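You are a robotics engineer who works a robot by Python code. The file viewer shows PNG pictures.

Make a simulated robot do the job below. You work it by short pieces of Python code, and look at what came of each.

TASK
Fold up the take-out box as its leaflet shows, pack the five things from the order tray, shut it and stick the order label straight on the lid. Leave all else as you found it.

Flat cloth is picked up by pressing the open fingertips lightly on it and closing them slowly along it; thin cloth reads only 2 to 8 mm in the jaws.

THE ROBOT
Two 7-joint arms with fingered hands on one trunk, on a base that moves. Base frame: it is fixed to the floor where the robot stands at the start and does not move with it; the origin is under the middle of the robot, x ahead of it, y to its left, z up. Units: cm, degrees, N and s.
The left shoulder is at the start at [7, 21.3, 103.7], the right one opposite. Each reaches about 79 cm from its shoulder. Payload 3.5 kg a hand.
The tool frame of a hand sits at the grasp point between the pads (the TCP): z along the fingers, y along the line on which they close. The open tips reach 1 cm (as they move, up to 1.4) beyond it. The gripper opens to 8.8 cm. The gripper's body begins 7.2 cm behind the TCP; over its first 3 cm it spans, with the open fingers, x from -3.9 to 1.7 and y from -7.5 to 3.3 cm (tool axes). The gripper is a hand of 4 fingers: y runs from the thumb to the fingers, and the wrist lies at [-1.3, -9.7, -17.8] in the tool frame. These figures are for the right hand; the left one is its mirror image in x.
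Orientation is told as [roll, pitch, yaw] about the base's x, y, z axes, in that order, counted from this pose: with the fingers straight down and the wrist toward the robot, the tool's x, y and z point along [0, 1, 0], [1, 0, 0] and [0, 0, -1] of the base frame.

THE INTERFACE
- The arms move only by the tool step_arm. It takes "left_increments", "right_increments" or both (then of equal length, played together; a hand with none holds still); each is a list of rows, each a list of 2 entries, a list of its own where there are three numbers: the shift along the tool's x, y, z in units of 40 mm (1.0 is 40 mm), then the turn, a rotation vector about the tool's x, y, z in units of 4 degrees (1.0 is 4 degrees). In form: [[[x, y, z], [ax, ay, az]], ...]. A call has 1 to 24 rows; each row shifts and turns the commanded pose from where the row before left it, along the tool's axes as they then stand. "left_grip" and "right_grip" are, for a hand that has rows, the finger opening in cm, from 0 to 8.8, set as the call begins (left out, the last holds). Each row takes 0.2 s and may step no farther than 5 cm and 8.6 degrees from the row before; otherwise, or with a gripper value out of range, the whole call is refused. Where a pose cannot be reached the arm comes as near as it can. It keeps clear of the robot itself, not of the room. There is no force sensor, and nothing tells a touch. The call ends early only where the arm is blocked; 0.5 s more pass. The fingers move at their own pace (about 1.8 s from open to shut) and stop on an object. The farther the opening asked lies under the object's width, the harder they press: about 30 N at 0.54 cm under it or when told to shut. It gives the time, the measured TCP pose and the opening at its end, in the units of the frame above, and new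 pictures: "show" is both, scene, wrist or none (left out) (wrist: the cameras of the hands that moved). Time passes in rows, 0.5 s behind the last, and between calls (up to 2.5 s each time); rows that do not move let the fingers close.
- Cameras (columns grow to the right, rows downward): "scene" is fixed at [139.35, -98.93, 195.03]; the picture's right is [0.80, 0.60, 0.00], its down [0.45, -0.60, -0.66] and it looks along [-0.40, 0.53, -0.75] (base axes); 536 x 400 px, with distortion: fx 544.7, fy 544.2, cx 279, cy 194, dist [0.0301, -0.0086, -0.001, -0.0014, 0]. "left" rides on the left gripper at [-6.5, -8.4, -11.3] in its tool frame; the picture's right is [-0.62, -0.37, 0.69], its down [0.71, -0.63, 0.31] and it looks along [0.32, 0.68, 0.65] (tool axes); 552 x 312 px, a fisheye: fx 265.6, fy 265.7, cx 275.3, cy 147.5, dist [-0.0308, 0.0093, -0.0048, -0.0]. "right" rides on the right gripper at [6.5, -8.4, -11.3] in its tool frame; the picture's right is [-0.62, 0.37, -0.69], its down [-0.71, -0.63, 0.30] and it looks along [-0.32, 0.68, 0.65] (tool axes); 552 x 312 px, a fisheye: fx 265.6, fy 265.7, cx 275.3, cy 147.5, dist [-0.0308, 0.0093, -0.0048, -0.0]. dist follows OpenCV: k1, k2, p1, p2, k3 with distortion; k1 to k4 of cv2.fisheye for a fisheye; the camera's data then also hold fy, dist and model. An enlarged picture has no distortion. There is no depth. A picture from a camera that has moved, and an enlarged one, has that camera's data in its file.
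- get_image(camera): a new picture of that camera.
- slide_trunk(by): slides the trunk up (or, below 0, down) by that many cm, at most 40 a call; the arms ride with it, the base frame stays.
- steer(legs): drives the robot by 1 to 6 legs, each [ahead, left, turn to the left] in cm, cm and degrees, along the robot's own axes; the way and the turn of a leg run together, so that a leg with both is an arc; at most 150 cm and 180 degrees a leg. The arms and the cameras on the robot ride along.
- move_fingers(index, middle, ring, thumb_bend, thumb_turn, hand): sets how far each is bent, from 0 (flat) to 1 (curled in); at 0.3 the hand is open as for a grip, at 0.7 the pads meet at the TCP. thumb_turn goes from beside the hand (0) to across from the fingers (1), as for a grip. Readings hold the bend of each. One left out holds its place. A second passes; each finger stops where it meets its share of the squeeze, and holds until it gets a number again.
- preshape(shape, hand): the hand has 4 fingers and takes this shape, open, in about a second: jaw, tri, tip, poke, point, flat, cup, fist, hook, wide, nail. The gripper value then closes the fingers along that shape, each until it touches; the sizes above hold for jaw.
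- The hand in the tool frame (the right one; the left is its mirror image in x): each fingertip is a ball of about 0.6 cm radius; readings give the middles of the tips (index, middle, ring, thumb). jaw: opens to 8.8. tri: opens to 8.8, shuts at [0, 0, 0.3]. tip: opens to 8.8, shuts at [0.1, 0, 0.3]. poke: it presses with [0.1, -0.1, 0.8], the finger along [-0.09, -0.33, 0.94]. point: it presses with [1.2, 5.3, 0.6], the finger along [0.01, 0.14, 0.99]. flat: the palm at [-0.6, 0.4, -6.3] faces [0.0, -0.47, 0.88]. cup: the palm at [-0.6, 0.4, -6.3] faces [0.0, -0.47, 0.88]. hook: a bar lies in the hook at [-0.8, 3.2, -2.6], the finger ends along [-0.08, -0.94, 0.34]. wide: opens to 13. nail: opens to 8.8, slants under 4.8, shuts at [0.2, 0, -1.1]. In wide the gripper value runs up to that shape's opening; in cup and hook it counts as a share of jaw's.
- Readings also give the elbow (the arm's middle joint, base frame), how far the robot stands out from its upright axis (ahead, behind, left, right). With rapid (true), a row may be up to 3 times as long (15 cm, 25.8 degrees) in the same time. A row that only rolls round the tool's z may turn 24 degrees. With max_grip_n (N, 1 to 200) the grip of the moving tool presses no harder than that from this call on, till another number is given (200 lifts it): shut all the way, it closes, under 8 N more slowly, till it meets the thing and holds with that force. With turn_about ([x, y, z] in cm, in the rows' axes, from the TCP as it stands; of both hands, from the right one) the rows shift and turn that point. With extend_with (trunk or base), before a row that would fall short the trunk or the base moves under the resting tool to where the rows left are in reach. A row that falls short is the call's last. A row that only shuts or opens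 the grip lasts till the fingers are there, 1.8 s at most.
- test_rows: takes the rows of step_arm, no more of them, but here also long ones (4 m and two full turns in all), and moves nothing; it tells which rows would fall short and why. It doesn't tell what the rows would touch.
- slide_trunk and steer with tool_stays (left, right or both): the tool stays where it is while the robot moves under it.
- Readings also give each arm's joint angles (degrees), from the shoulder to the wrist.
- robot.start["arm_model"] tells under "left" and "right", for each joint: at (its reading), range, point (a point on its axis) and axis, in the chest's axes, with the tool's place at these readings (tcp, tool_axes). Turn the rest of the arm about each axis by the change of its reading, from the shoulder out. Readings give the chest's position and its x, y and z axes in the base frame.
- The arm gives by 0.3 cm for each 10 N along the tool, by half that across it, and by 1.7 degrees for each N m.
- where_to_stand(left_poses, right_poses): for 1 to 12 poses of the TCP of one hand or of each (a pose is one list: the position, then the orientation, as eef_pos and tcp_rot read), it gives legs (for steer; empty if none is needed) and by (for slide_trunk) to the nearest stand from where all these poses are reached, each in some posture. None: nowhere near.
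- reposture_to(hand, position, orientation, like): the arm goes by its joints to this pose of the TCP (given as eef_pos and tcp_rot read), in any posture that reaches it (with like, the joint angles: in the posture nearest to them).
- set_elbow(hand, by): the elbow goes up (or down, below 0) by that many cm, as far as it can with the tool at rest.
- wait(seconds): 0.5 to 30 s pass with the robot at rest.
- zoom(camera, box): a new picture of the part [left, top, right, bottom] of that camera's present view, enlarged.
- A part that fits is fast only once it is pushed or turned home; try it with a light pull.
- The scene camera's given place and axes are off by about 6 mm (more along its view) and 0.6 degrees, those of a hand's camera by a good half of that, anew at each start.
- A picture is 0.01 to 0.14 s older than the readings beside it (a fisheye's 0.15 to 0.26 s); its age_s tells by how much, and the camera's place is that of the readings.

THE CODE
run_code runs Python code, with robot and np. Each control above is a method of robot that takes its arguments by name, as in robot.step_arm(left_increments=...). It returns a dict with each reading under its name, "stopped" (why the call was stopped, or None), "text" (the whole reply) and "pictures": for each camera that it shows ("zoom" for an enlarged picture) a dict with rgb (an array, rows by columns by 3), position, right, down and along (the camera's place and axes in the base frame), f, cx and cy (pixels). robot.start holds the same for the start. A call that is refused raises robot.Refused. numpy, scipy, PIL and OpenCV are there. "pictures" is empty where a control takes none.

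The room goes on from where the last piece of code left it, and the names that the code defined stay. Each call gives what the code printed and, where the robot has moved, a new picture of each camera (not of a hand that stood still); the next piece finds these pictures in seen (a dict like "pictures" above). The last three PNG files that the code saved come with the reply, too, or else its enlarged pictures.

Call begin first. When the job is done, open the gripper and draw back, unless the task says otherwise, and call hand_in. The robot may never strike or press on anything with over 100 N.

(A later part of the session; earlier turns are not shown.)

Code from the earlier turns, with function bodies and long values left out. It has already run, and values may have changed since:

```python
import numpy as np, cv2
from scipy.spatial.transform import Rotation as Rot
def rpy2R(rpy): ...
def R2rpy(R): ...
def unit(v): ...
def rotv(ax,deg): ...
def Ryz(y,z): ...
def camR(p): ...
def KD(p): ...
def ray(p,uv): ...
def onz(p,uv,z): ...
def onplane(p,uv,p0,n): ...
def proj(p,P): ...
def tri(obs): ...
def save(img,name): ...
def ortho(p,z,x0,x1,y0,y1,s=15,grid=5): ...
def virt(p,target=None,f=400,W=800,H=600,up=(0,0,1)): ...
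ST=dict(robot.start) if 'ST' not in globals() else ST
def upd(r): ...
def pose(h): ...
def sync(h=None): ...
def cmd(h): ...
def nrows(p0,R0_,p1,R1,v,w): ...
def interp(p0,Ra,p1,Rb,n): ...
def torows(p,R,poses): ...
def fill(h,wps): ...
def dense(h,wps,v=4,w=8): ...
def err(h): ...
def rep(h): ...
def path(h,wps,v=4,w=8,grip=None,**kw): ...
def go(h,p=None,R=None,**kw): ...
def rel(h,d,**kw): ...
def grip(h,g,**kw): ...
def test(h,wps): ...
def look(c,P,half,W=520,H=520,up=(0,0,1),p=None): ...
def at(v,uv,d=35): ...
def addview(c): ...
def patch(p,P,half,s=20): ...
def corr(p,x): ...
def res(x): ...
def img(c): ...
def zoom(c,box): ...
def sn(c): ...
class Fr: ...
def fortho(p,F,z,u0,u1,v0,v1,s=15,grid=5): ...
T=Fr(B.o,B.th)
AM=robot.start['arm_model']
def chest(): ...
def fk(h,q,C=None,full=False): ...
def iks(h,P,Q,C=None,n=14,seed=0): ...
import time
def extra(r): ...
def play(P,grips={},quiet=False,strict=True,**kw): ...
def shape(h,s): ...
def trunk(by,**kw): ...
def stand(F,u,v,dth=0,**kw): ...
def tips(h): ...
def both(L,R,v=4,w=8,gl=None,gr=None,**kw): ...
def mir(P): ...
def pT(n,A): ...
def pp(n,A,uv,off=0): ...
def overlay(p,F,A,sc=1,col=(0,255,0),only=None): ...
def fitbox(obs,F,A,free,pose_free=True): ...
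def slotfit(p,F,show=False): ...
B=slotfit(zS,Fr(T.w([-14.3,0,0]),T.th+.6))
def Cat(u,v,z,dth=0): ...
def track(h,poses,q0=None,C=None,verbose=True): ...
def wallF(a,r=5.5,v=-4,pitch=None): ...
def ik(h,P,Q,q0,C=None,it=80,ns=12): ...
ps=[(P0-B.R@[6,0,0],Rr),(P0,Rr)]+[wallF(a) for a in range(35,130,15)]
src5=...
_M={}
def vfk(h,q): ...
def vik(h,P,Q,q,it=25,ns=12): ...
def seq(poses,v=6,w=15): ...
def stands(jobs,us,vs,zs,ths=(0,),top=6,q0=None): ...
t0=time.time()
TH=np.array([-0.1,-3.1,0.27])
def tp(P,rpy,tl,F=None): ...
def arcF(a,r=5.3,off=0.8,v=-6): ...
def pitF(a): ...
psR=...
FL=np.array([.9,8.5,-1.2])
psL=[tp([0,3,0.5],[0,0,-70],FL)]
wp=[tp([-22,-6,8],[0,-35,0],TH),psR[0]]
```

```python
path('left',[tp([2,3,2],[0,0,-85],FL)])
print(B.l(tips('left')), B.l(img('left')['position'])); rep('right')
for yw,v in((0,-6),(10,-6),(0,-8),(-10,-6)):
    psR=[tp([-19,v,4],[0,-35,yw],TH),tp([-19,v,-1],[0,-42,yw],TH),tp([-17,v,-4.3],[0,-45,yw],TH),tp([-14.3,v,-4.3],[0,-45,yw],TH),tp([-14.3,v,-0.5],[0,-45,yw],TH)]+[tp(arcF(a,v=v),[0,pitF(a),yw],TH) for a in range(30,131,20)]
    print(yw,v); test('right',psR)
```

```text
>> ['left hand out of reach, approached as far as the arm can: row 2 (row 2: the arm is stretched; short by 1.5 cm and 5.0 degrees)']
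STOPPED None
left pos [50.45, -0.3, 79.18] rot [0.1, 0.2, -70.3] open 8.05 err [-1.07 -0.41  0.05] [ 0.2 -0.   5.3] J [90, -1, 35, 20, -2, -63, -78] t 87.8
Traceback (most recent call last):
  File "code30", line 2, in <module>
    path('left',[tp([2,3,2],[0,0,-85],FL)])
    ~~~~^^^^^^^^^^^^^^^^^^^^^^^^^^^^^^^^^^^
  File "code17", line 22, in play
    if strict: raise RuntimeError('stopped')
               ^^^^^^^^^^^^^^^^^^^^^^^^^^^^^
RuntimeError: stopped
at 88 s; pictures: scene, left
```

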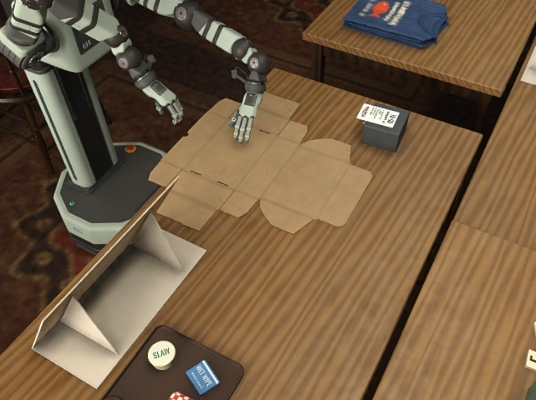

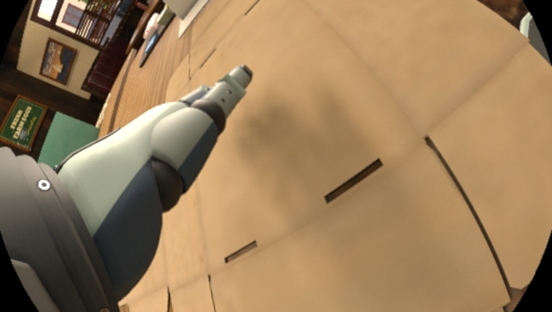

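```python
v=-6;yw=0
psR=[tp([-20,v,4],[0,-35,yw],TH),tp([-20,v,-1],[0,-42,yw],TH),tp([-17.5,v,-4.3],[0,-45,yw],TH),tp([-14.3,v,-4.3],[0,-45,yw],TH),tp([-14.3,v,-0.5],[0,-45,yw],TH)]+[tp(arcF(a,v=v),[0,pitF(a),yw],TH) for a in range(30,131,10)]
psL=[tp([2,3,-0.5],[0,0,-85],FL)]
G=stands({'right':psR,'left':psL},range(-92,-72,3),range(0,21,5),range(102,123,5),ths=(-10,-20,-30),top=8)
```

```text
[-80.0, 20.0, 112.0, -30.0] margin 29 | r 29 [96, 20, 39, 105, -29, 48, -79]->[86, 6, 64, 64, 5, 23, -69] elb [-64, -19, 22] | l 32 [96, 26, 16, 55, -20, -32, -67]->[96, 26, 16, 55, -20, -32, -67] elb [-34, 32, 34]
[-80.0, 20.0, 107.0, -30.0] margin 29 | r 29 [103, 24, 44, 111, -17, 48, -72]->[92, 8, 66, 69, 12, 24, -65] elb [-64, -21, 21] | l 36 [106, 27, 15, 62, -17, -33, -68]->[106, 27, 15, 62, -17, -33, -68] elb [-34, 33, 33]
[-77.0, 20.0, 107.0, -30.0] margin 26 | r 26 [104, 27, 40, 118, -24, 51, -78]->[94, 13, 65, 80, 11, 29, -65] elb [-63, -23, 20] | l 43 [111, 28, 14, 74, -14, -27, -71]->[111, 28, 14, 74, -14, -27, -71] elb [-32, 34, 35]
[-83.0, 20.0, 102.0, -30.0] margin 26 | r 26 [107, 24, 53, 108, 0, 44, -62]->[96, 3, 69, 60, 18, 16, -63] elb [-66, -21, 20] | l 31 [107, 27, 17, 53, -17, -43, -64]->[107, 27, 17, 53, -17, -43, -64] elb [-37, 33, 29]
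[-80.0, 15.0, 112.0, -30.0] margin 25 | r 25 [94, 15, 42, 107, -26, 56, -77]->[84, 2, 68, 66, 9, 29, -71] elb [-62, -22, 22] | l 35 [99, 31, 11, 60, -25, -32, -69]->[99, 31, 11, 60, -25, -32, -69] elb [-34, 30, 35]
[-80.0, 20.0, 117.0, -30.0] margin 25 | r 26 [88, 17, 36, 97, -36, 46, -82]->[79, 3, 62, 56, 0, 21, -72] elb [-64, -16, 23] | l 25 [85, 24, 20, 44, -22, -33, -67]->[85, 24, 20, 44, -22, -33, -67] elb [-34, 31, 34]
[-83.0, 20.0, 107.0, -30.0] margin 25 | r 25 [102, 21, 47, 104, -12, 45, -68]->[90, 2, 67, 56, 12, 17, -66] elb [-65, -19, 21] | l 27 [98, 26, 18, 47, -19, -42, -65]->[98, 26, 18, 47, -19, -42, -65] elb [-37, 32, 30]
[-77.0, 20.0, 112.0, -30.0] margin 24 | r 24 [96, 23, 35, 112, -37, 50, -86]->[88, 12, 63, 76, 4, 29, -69] elb [-63, -21, 21] | l 40 [102, 27, 15, 68, -18, -25, -70]->[102, 27, 15, 68, -18, -25, -70] elb [-31, 33, 37]
at 88 s; pictures: none, as the robot has not moved
```

```python
rel('left',T.R@[-6,3,8],quiet=True)
trunk(5); stand(T,-80,17,-25)
path('left',[tp([2,3,8],[0,0,-85],FL),tp([2,3,2],[0,0,-85],FL)])
print(B.l(tips('left')), B.l(img('left')['position']), T.l(pose('right')[0]))
test('right',psR)
```

```text
[] None [-13.87, -14.16, 110.0]
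[] None [-14.2, -4.44, -16.0] [-79.75  16.7 ]
left pos [51.63, -0.05, 79.14] rot [-0.1, -0.2, -75.5] open 8.05 err [ 0.11 -0.16  0.01] [-0.2  0.   0.1] J [104, 26, 21, 61, -12, -36, -74] t 94.5
[[ 0.14  3.1   3.01]
 [ 2.15  2.47  2.47]
 [ 3.87  3.24  2.76]
 [-2.52  6.18  4.72]] [-7.05 19.22 11.57] [-40.72 -12.26  14.23]
every row is in reach
right fingertips at the last pose, as now bent (base frame): [[53.2, -16.6, 85.8], [53.4, -18.0, 85.9], [53.5, -19.3, 86.2], [47.8, -18.0, 83.0]]
at 94 s; pictures: scene, right, left
```

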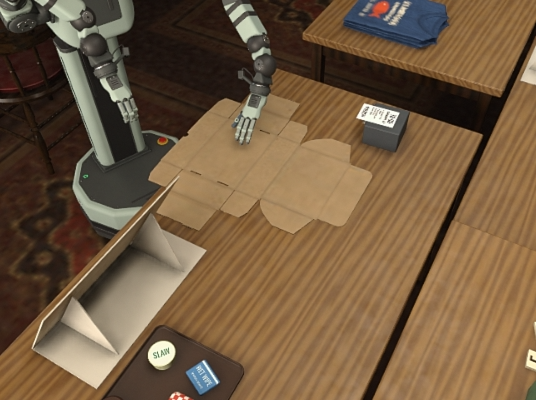

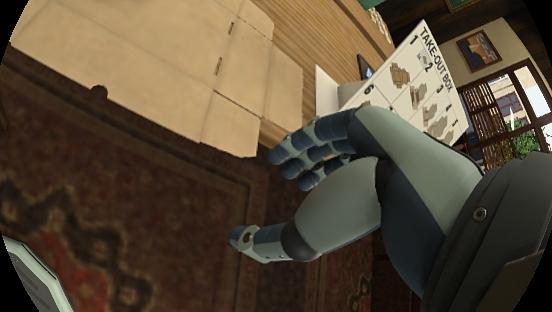

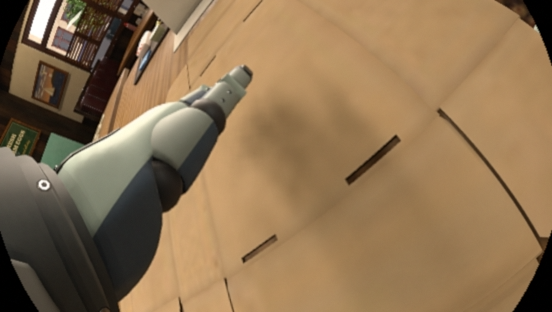

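```python
path('left',[tp([2,3,-0.3],[0,0,-85],FL)],v=1)
grip('right',7,quiet=True); TH=np.array(ST['right_fingertips'][3]); print(ST['right_fingertips'])
v=-6
path('right',[tp([-21,v,5],[0,-40,0],TH),tp([-20,v,-1],[0,-48,0],TH),tp([-18,v,-3.6],[0,-50,0],TH),tp([-15.3,v,-3.6],[0,-50,0],TH)],v=2.5)
print(B.l(tips('right')))
save(look('right',B.w([-15,v,0]),70,W=700,H=700)['rgb'],'a.png')
```

```text
left pos [51.67, 0.03, 76.82] rot [0.2, -0.6, -75.4] open 8.05 err [ 0.15 -0.08 -0.01] [-0.5 -0.3  0.2] J [100, 26, 22, 58, -14, -35, -74] t 95.6
[[0.48, 4.05, 0.37], [-0.94, 4.09, 0.29], [-2.22, 4.14, 0.02], [-0.03, -4.21, 0.29]]
right pos [41.45, -19.13, 78.34] rot [-0.3, -49.9, 9.8] open 7.09 err [0.09 0.05 0.2 ] [-0.2  0.1  0.1] J [79, 10, 30, 85, -65, 51, -96] t 101.5
[[ -9.83  -5.44   2.87]
 [ -9.86  -6.86   2.95]
 [-10.04  -8.14   3.17]
 [-15.21  -5.98  -3.4 ]]
at 102 s; pictures: scene, right, left, a.png
```

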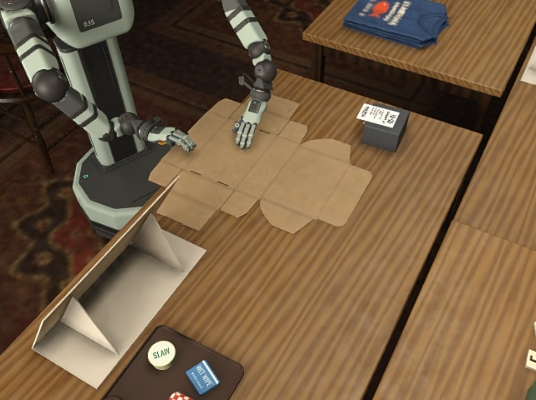

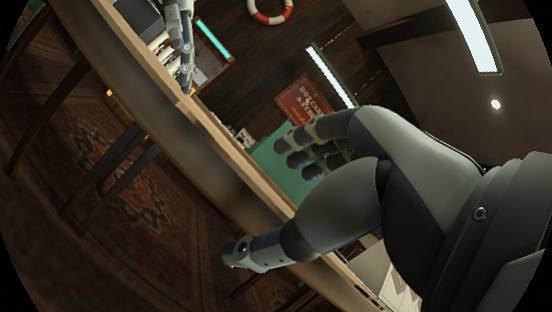

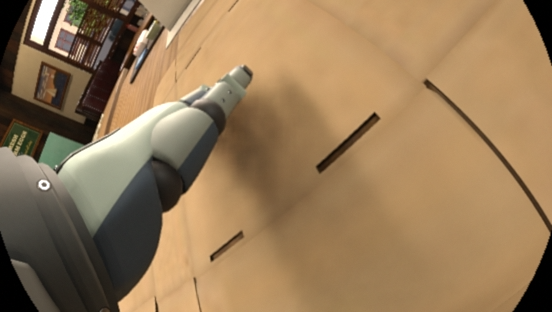

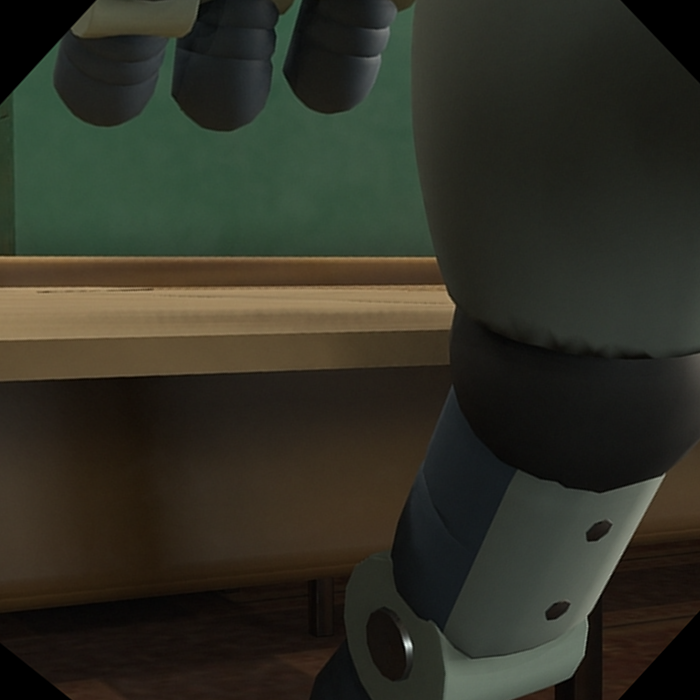

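```python
path('left',[tp([2,3,-0.9],[0,0,-85],FL)],v=1)
def pitF(a): return np.interp(a,[50,120],[-50,-28])
path('right',[tp([-14.8,v,-0.8],[0,-50,0],TH)]+[tp(arcF(a,r=5.6,v=v),[0,pitF(a),0],TH) for a in range(10,51,10)],v=1.2)
print(B.l(tips('right')),ST['right_bend']); rep('left')
def sview(A,F=None,half=75,c=[0,0,4],name='a.png',ov=True):
    F=F or B; z=look('scene',F.w(c),half,W=1000,H=800); save(overlay(z,F,A) if ov else z['rgb'],name); return z
z=sview({'F':50})
```

```text
left pos [51.6, 0.07, 76.65] rot [0.4, -1.3, -75.5] open 8.05 err [ 0.08 -0.04  0.42] [-1.2 -0.7  0.1] J [99, 26, 22, 58, -15, -35, -74] t 102.2
right pos [43.29, -18.91, 85.5] rot [-0.3, -50.1, 9.9] open 6.79 err [-0.13 -0.07 -0.02] [-0.2 -0.1  0.2] J [90, 14, 36, 94, -54, 52, -92] t 104.3
[[ -7.99  -5.52  10.04]
 [ -8.02  -6.94  10.12]
 [ -8.19  -8.22  10.34]
 [-13.42  -6.07   3.94]] [0.38, 0.38, 0.38, 0.41, 0.98]
left pos [51.84, -0.2, 77.09] rot [0.6, -2.7, -75.4] open 0.0 err [ 0.32 -0.31  0.86] [-2.5 -1.3  0.2] J [99, 27, 23, 57, -16, -35, -74] t 104.3
at 104 s; pictures: scene, right, left, a.png
```

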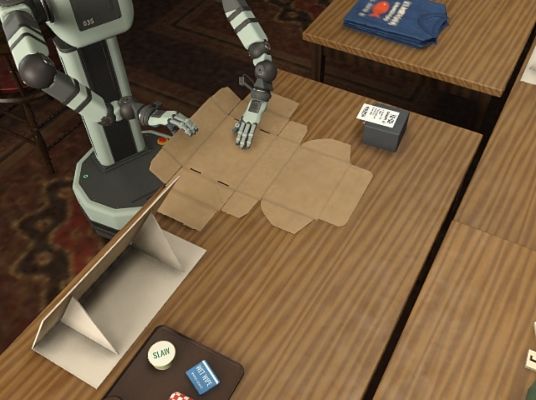

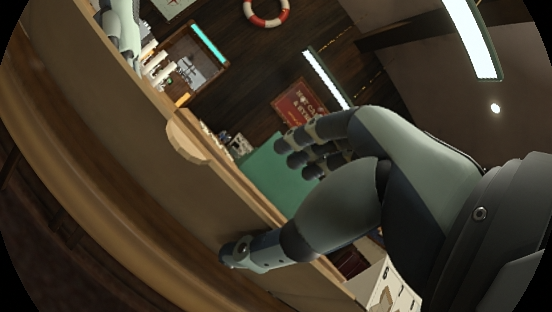

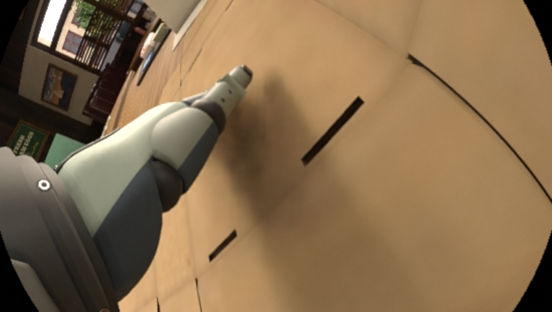

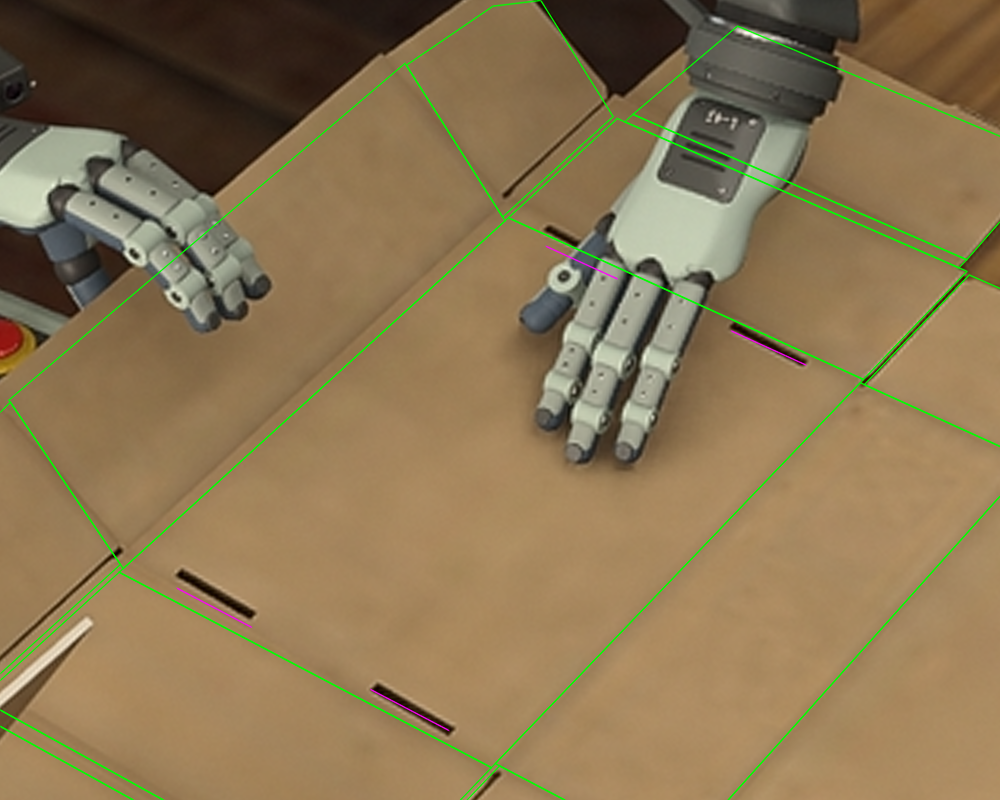

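```python
path('right',[tp(arcF(a,r=5.8,v=v),[0,pitF(a),0],TH) for a in range(60,101,8)],v=1.2)
print(B.l(tips('right')),ST['right_bend']); rep('left')
z=sview({'F':100})
path('right',[tp(arcF(a,r=5.8,v=v),[0,pitF(a),0],TH) for a in range(90,39,-10)],v=1.5)
z=sview({'F':60},name='b.png')
```

```text
right pos [48.42, -17.9, 86.77] rot [-0.4, -34.4, 9.6] open 7.22 err [-0.19  0.07 -0.02] [-0.3 -0.2 -0.1] J [94, 16, 58, 87, 0, 41, -65] t 106.0
[[-2.09 -5.38 10.42]
 [-2.11 -6.8  10.52]
 [-2.22 -8.07 10.78]
 [-9.12 -5.95  5.89]] [0.38, 0.38, 0.38, 0.37, 0.99]
left pos [52.01, -0.12, 76.94] rot [0.6, -2.5, -75.0] open 8.08 err [ 0.49 -0.23  0.71] [-2.3 -1.2  0.6] J [99, 27, 23, 58, -15, -34, -74] t 106.0
right pos [42.7, -18.82, 84.95] rot [0.2, -50.0, 9.3] open 7.04 err [0.01 0.14 0.09] [0.1 0.  0. ] J [89, 13, 34, 94, -57, 53, -93] t 108.5
at 109 s; pictures: scene, right, a.png, b.png
```

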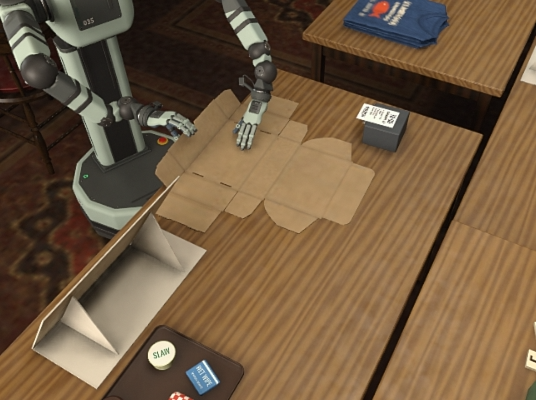

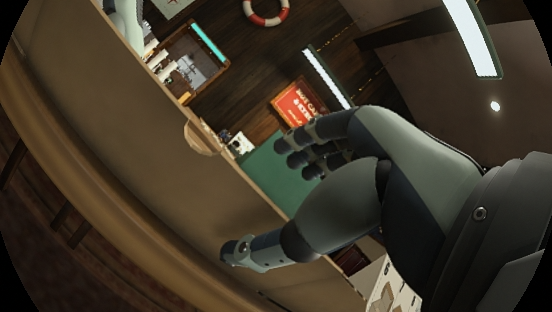

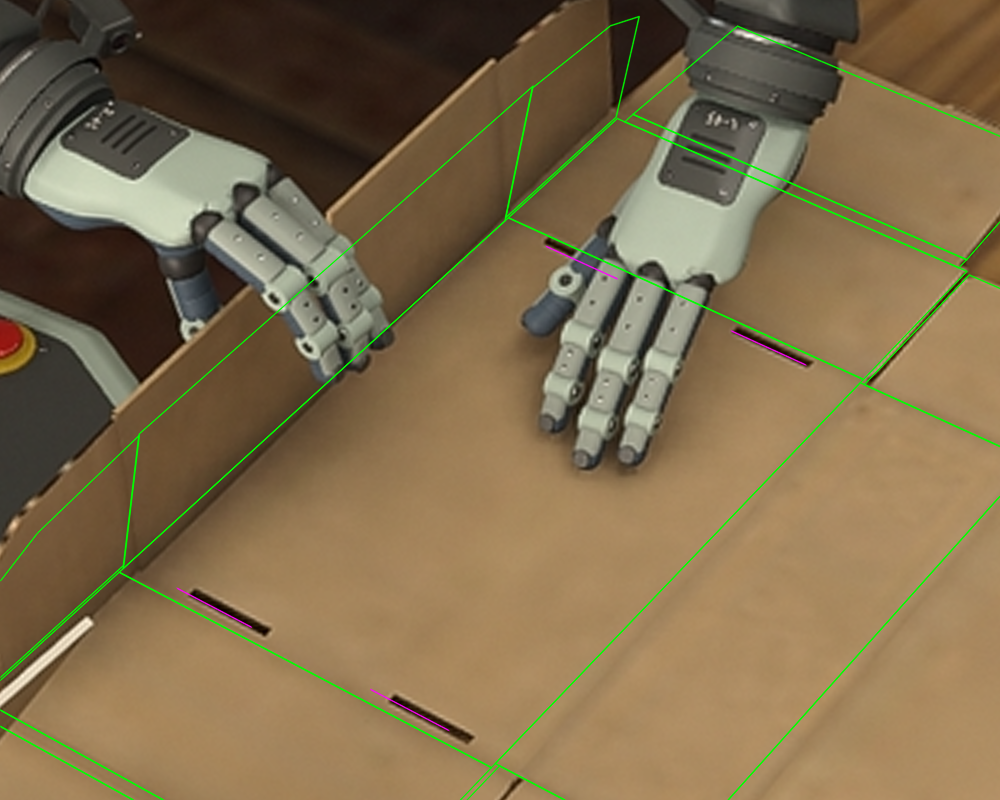

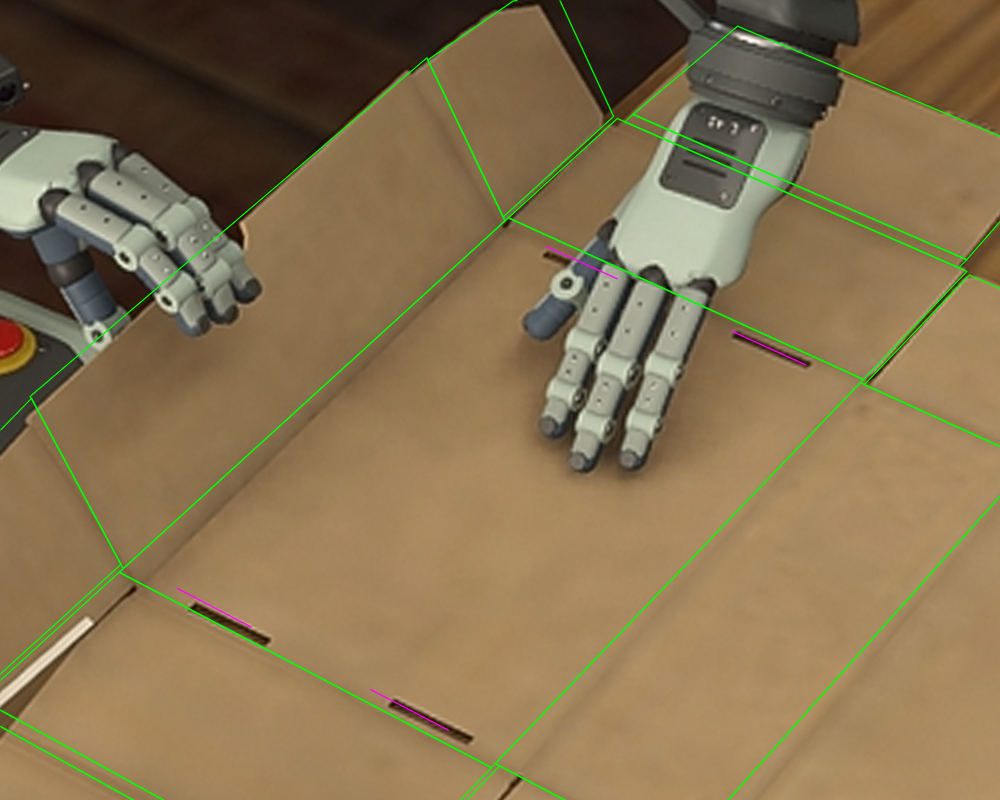

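```python
B,A=fitbox([(z,(408,72),'F',(-17.15,13.05)),(z,(26,420),'F',(-17.15,-13.05)),(z,(230,623),'base',(-4.73,-12.68)),(z,(430,722),'base',(4.73,-12.68)),(z,(771,348),'base',(4.73,12.68))],B,{'F':50},['F'])
v=-0.5
path('right',[tp(arcF(35,r=5.8,v=v),[0,-50,0],TH)],v=2)
path('right',[tp(arcF(a,r=6.2,v=v),[0,pitF(a),0],TH) for a in range(45,126,8)],v=1.2)
print(B.l(tips('right')),ST['right_bend']); rep('left')
z1=sview({'F':120})
path('right',[tp(arcF(a,r=6.2,v=v),[0,pitF(a),0],TH) for a in range(115,59,-10)],v=1.5)
z=sview({'F':85},name='b.png')
```

```text
Fr([53.7, -11.3, 78.33],11.38) T: [-13.69  -0.42] 2.61 {'F': 53.8} res [0.3 0.2 0.1 0.1 0.3]
right pos [42.32, -14.0, 84.35] rot [0.1, -49.8, 11.1] open 7.11 err [ 0.02  0.07 -0.06] [ 0.   0.2 -0.2] J [87, 7, 36, 92, -56, 57, -94] t 109.6
right pos [51.08, -12.23, 86.16] rot [-0.1, -27.6, 11.4] open 7.02 err [-0.24  0.03  0.06] [-0.2  0.4 -0. ] J [89, 5, 71, 72, 16, 33, -66] t 112.2
[[ 1.01  0.09  9.38]
 [ 1.01 -1.33  9.47]
 [ 0.93 -2.61  9.73]
 [-6.5  -0.37  5.67]] [0.38, 0.38, 0.38, 0.39, 0.98]
left pos [51.9, -0.16, 76.65] rot [0.6, -1.9, -75.1] open 0.0 err [ 0.38 -0.27  0.42] [-1.7 -1.1  0.5] J [99, 26, 23, 57, -15, -34, -74] t 112.2
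right pos [44.24, -13.63, 86.78] rot [-0.2, -45.6, 11.6] open 7.13 err [-0.15  0.02 -0.03] [-0.1 -0.3  0.1] J [91, 12, 47, 95, -34, 54, -84] t 113.9
at 114 s; pictures: scene, right, a.png, b.png
```

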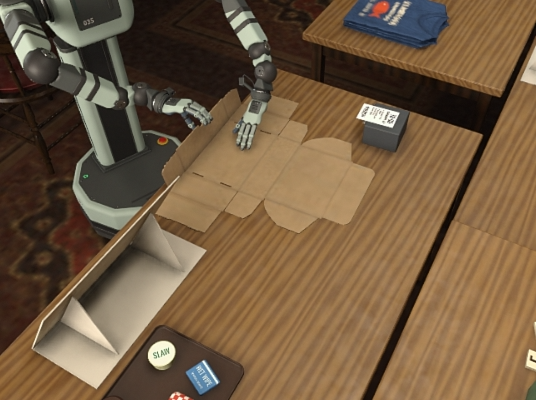

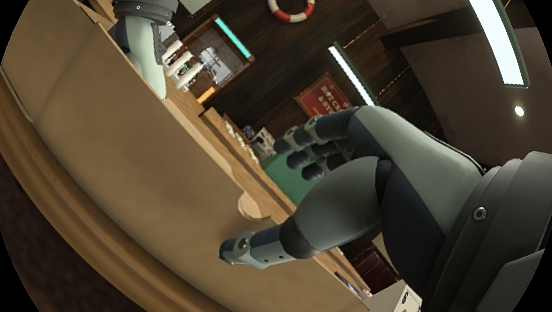

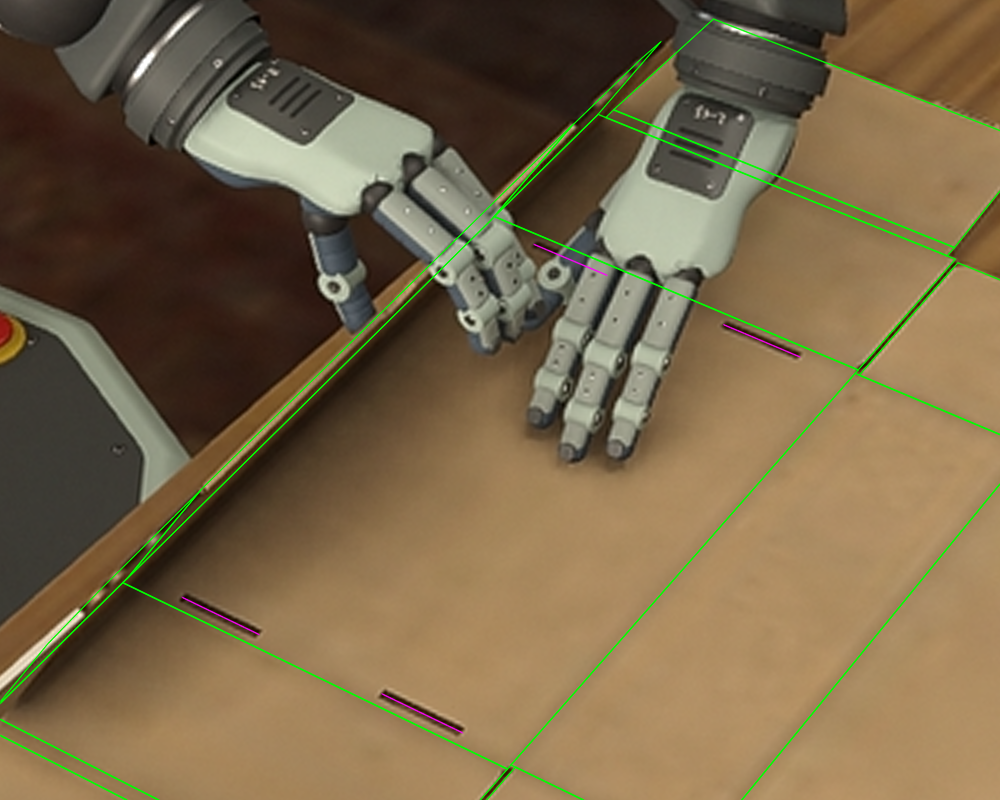

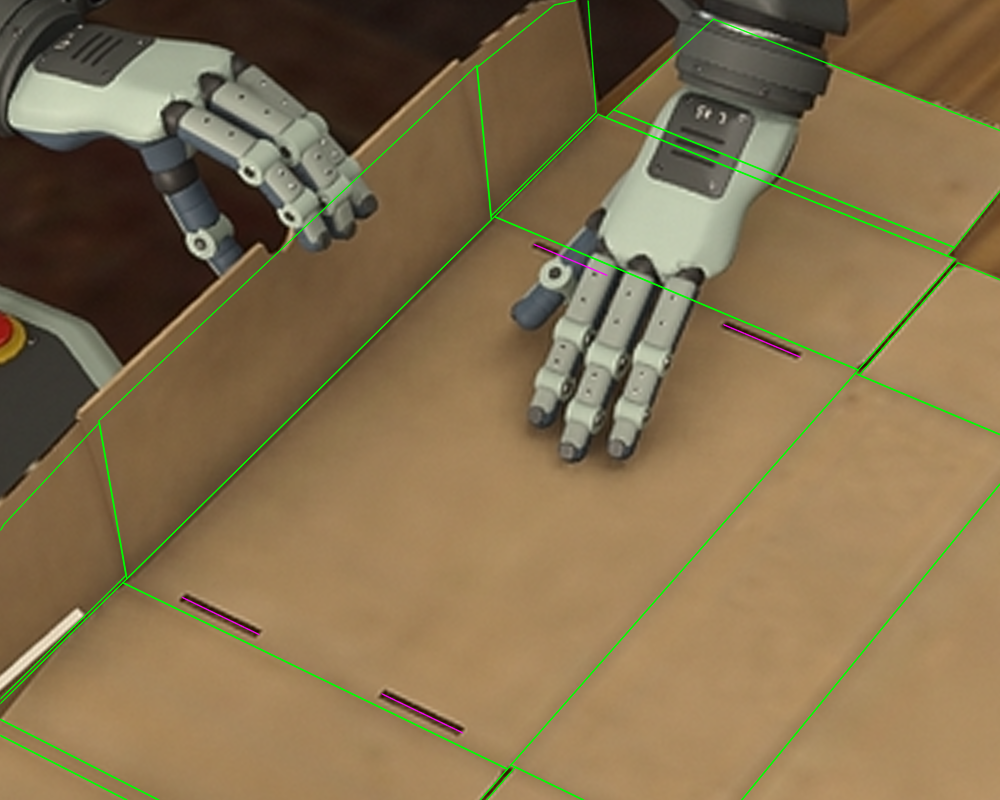

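```python
B,A=fitbox([(z,(458,60),'F',(-17.15,13.05)),(z,(78,415),'F',(-17.15,-13.05)),(z,(221,615),'base',(-4.73,-12.68)),(z,(422,712),'base',(4.73,-12.68)),(z,(762,340),'base',(4.73,12.68))],B,{'F':80},['F'])
path('left',[tp([2,3,1.5],[0,0,-87],FL),tp([5,3,1.5],[0,0,-87],FL),tp([5,3,-0.8],[0,0,-87],FL)],v=1.5)
def pitF(a): return np.interp(a,[50,140],[-50,-25])
path('right',[tp(arcF(a,r=6.0,v=v),[0,pitF(a),0],TH) for a in list(range(70,139,8))+[141]],v=1.2)
print(B.l(tips('right')),ST['right_bend']); rep('left')
z1=sview({'F':138})
path('right',[tp(arcF(a,r=6.2,v=v),[0,pitF(a),0],TH) for a in range(130,69,-10)],v=1.5)
z=sview({'F':90},name='b.png')
```

```text
Fr([53.72, -11.28, 78.33],11.38) T: [-13.67  -0.41] 2.61 {'F': 78.1} res [0.1 0.2 0.1 0.1 0.1]
left pos [55.27, 0.72, 76.37] rot [0.5, -1.5, -75.4] open 0.0 err [0.22 0.07 0.04] [-1.3 -0.9  0.2] J [88, 23, 28, 35, -16, -47, -72] t 115.6
right pos [52.45, -11.88, 85.06] rot [-0.2, -24.6, 11.6] open 7.16 err [-0.24  0.09  0.29] [-0.3  0.4  0.1] J [88, 1, 72, 63, 18, 27, -66] t 118.3
[[ 2.47  0.16  8.08]
 [ 2.48 -1.26  8.17]
 [ 2.42 -2.54  8.44]
 [-5.16 -0.33  4.87]] [0.38, 0.38, 0.38, 0.38, 0.99]
left pos [55.47, 0.57, 76.62] rot [0.6, -1.5, -75.1] open 0.0 err [ 0.42 -0.08  0.29] [-1.3 -1.   0.5] J [88, 23, 28, 35, -16, -47, -72] t 118.3
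right pos [44.89, -13.41, 87.24] rot [-0.3, -44.4, 11.6] open 7.28 err [-0.03  0.12  0.2 ] [-0.2  0.   0. ] J [91, 12, 50, 94, -28, 53, -82] t 120.2
at 120 s; pictures: scene, right, left, a.png, b.png
```

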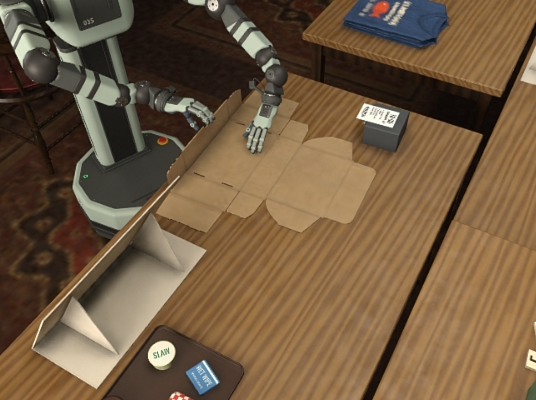

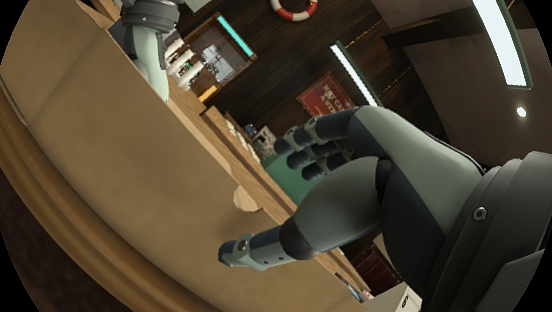

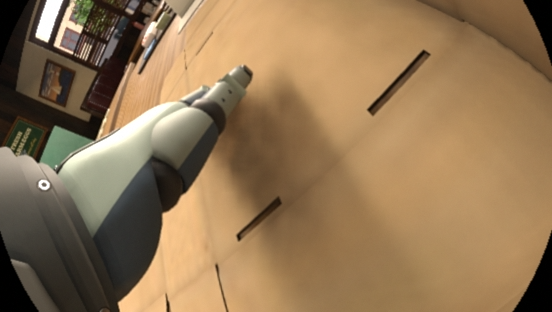

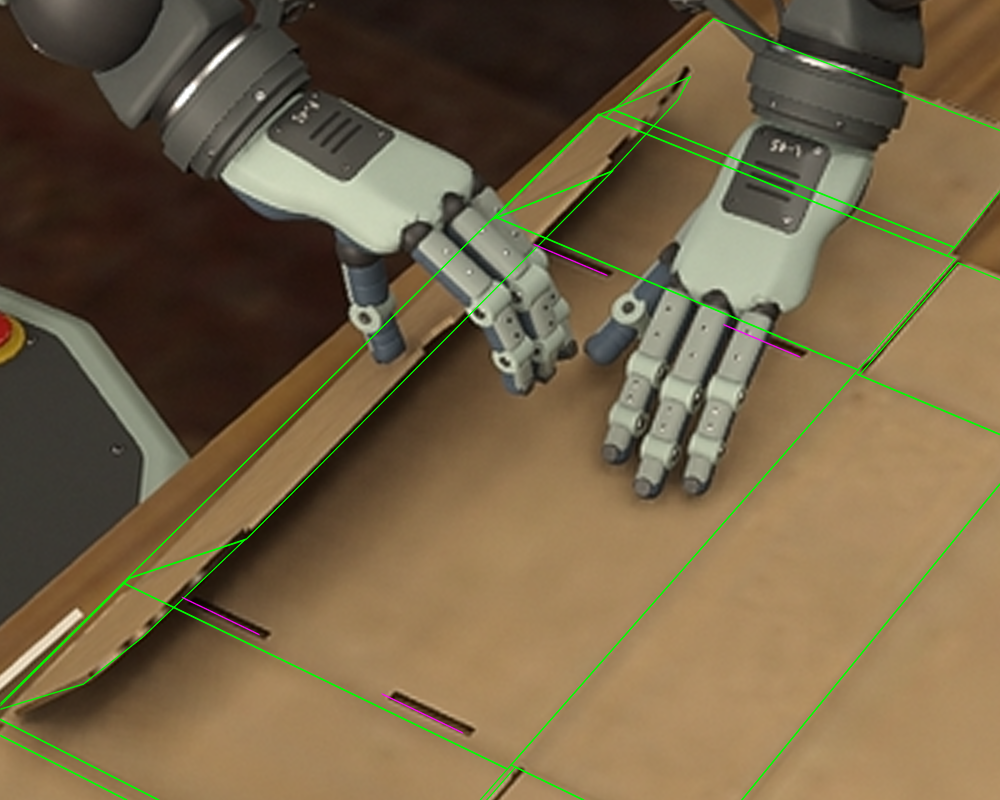

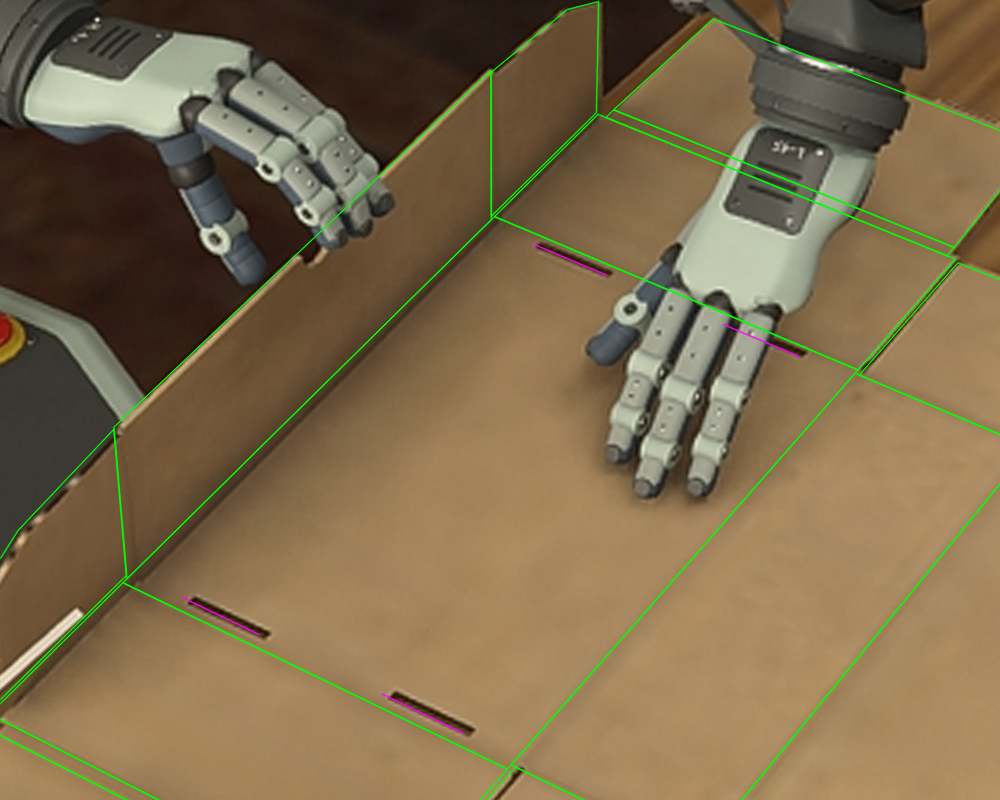

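```python
B,A=fitbox([(z,(489,69),'F',(-17.15,13.05)),(z,(117,427),'F',(-17.15,-13.05)),(z,(229,616),'base',(-4.73,-12.68)),(z,(432,713),'base',(4.73,-12.68)),(z,(574,259),'base',(-4.73,12.68))],B,{'F':88},['F'])
rel('right',B.R@[-3,0,14],quiet=True)
rel('left',B.R@[-2,2,18],quiet=True)
Rh=T.rot([0,0,0]); Ph=T.w([-28,-8,20])
go('right',Ph,Rh)
# left camera looks along -v at the right hand
cl=np.array([-6.5,-8.4,-11.3]); al=unit([0.5,0.45,0.74])
Rl=T.rot([-28,-8,-45]); print(T.R.T@Rl@unit([.32,.68,.65]))
Pl=T.w([-31,19,28])-Rl@cl
test('left',[(Pl,Rl)]); go('left',Pl,Rl)
```

```text
Fr([53.91, -11.08, 78.33],11.86) T: [-13.44  -0.24] 3.09 {'F': 88.4} res [0.1 0.  0.1 0.  0. ]
right pos [40.75, -20.68, 98.61] rot [-0.3, -0.1, 8.5] open 7.3 err [0.04 0.29 0.28] [-0.3 -0.1 -0.3] J [109, 16, 89, 83, 69, 8, -47] t 126.5
[ 0.53 -0.57 -0.63]
every row is in reach
left fingertips at the last pose, as now bent (base frame): [[48.3, -4.9, 97.9], [50.0, -4.3, 96.8], [50.6, -2.5, 96.0], [44.7, -3.8, 100.1]]
left pos [42.28, -0.42, 94.36] rot [-27.9, -8.1, -36.2] open 8.05 err [ 0.22 -0.04 -0.24] [ 0.  -0.1  0. ] J [139, 51, 22, 107, 2, -15, -41] t 128.9
at 129 s; pictures: scene, right, left
```

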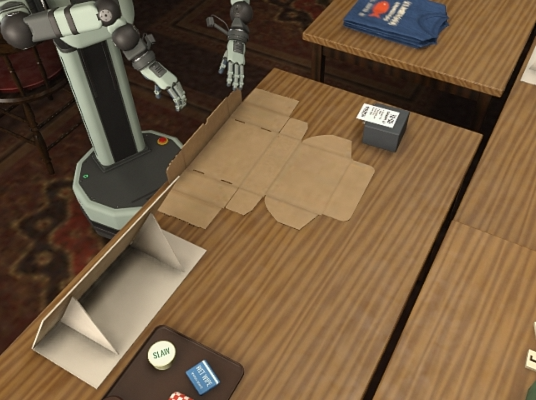

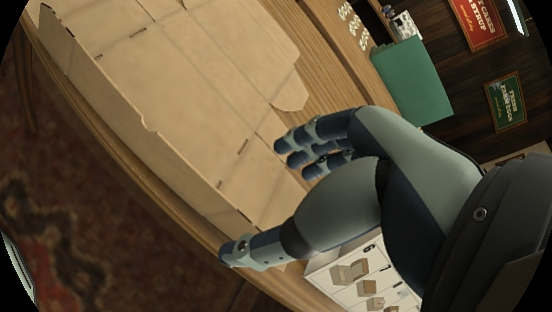

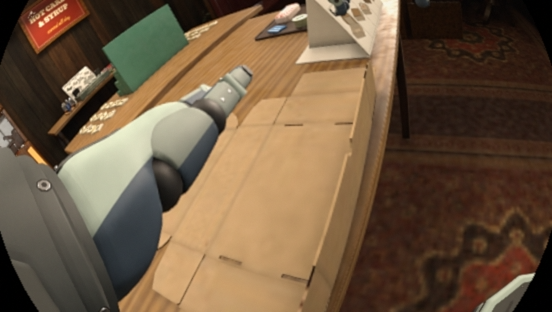

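```python
go('left',T.w([-24,26,24]),T.rot([0,0,-40]),quiet=True)
Ph=T.w([-26,-6,26]); d=unit(img('scene')['position']-Ph)
xx=-d; zz=unit(np.array([0,0,-1.])-xx*(xx@[0,0,-1.])); Rh=np.array([xx,np.cross(zz,xx),zz]).T; print(R2rpy(Rh))
test('right',[(Ph,Rh)]); go('right',Ph,Rh)
def handview(h,s=20):
    P,R=pose(h); sc=img('scene'); uv=proj(sc,P+R@[0,-3,-9])[0]; z=zoom('scene',[max(0,uv[0]-52),max(0,uv[1]-52),uv[0]+52,uv[1]+52])
    ys=np.arange(-17,11,1/s); zs=np.arange(-24,3,1/s); Y,Z=np.meshgrid(ys,zs)
    uv=proj(z,P+np.c_[np.full(Y.size,-1.),Y.ravel(),Z.ravel()]@R.T).astype(np.float32).reshape(Y.shape+(2,))
    im=cv2.remap(z['rgb'],uv[...,0],uv[...,1],cv2.INTER_CUBIC)
    for y in range(-15,11,5):
        for zz in range(-20,3,5): cv2.drawMarker(im,(int((y+17)*s),int((zz+24)*s)),(255,0,0) if y==0 and zz==0 else (0,255,255),cv2.MARKER_CROSS,8,1)
    return im
ims=[]
for sh,g in(('jaw',8.8),('jaw',0.3),('flat',None),('poke',None),('hook',None),('point',None)):
    shape('right',sh)
    if g is not None: grip('right',g,quiet=True)
    upd(robot.wait(seconds=1)); print(sh,ST['right_fingertips']); ims.append(handview('right'))
save(np.vstack([np.hstack(ims[:3]),np.hstack(ims[3:])]),'a.png')
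```

```text
[-35.77   0.    50.62]
every row is in reach
right fingertips at the last pose, as now bent (base frame): [[44.8, -15.3, 103.8], [45.6, -16.0, 104.7], [46.4, -16.6, 105.8], [39.8, -22.0, 104.2]]
right pos [42.37, -18.61, 104.45] rot [-35.8, 0.0, 50.7] open 7.3 err [-0.01  0.08  0.12] [-0.  -0.   0.1] J [118, 16, 82, 90, 56, 10, -91] t 133.0
jaw [[0.49, 4.82, 0.34], [-0.86, 5.08, 0.34], [-2.36, 4.94, -0.01], [0.06, -5.02, 0.05]]
jaw [[0.53, 0.71, 0.3], [-0.92, 0.73, 0.33], [-2.32, 0.78, -0.09], [-0.02, -0.78, 0.22]]
flat [[1.0, 8.12, -2.09], [-0.82, 8.88, -1.65], [-2.7, 7.99, -1.75], [3.42, 4.7, -3.94]]
poke [[0.16, 0.15, 0.31], [-0.74, -0.29, -4.04], [-2.06, -0.61, -4.64], [0.46, -0.3, -3.5]]
hook [[0.73, 2.8, -1.43], [-0.93, 3.1, -0.93], [-2.39, 2.58, -1.25], [4.01, 4.1, -3.45]]
point [[1.24, 5.23, 0.05], [-0.78, -0.58, -4.84], [-2.14, -0.85, -5.26], [1.54, 2.67, -2.3]]
at 152 s; pictures: scene, right, left, a.png
```

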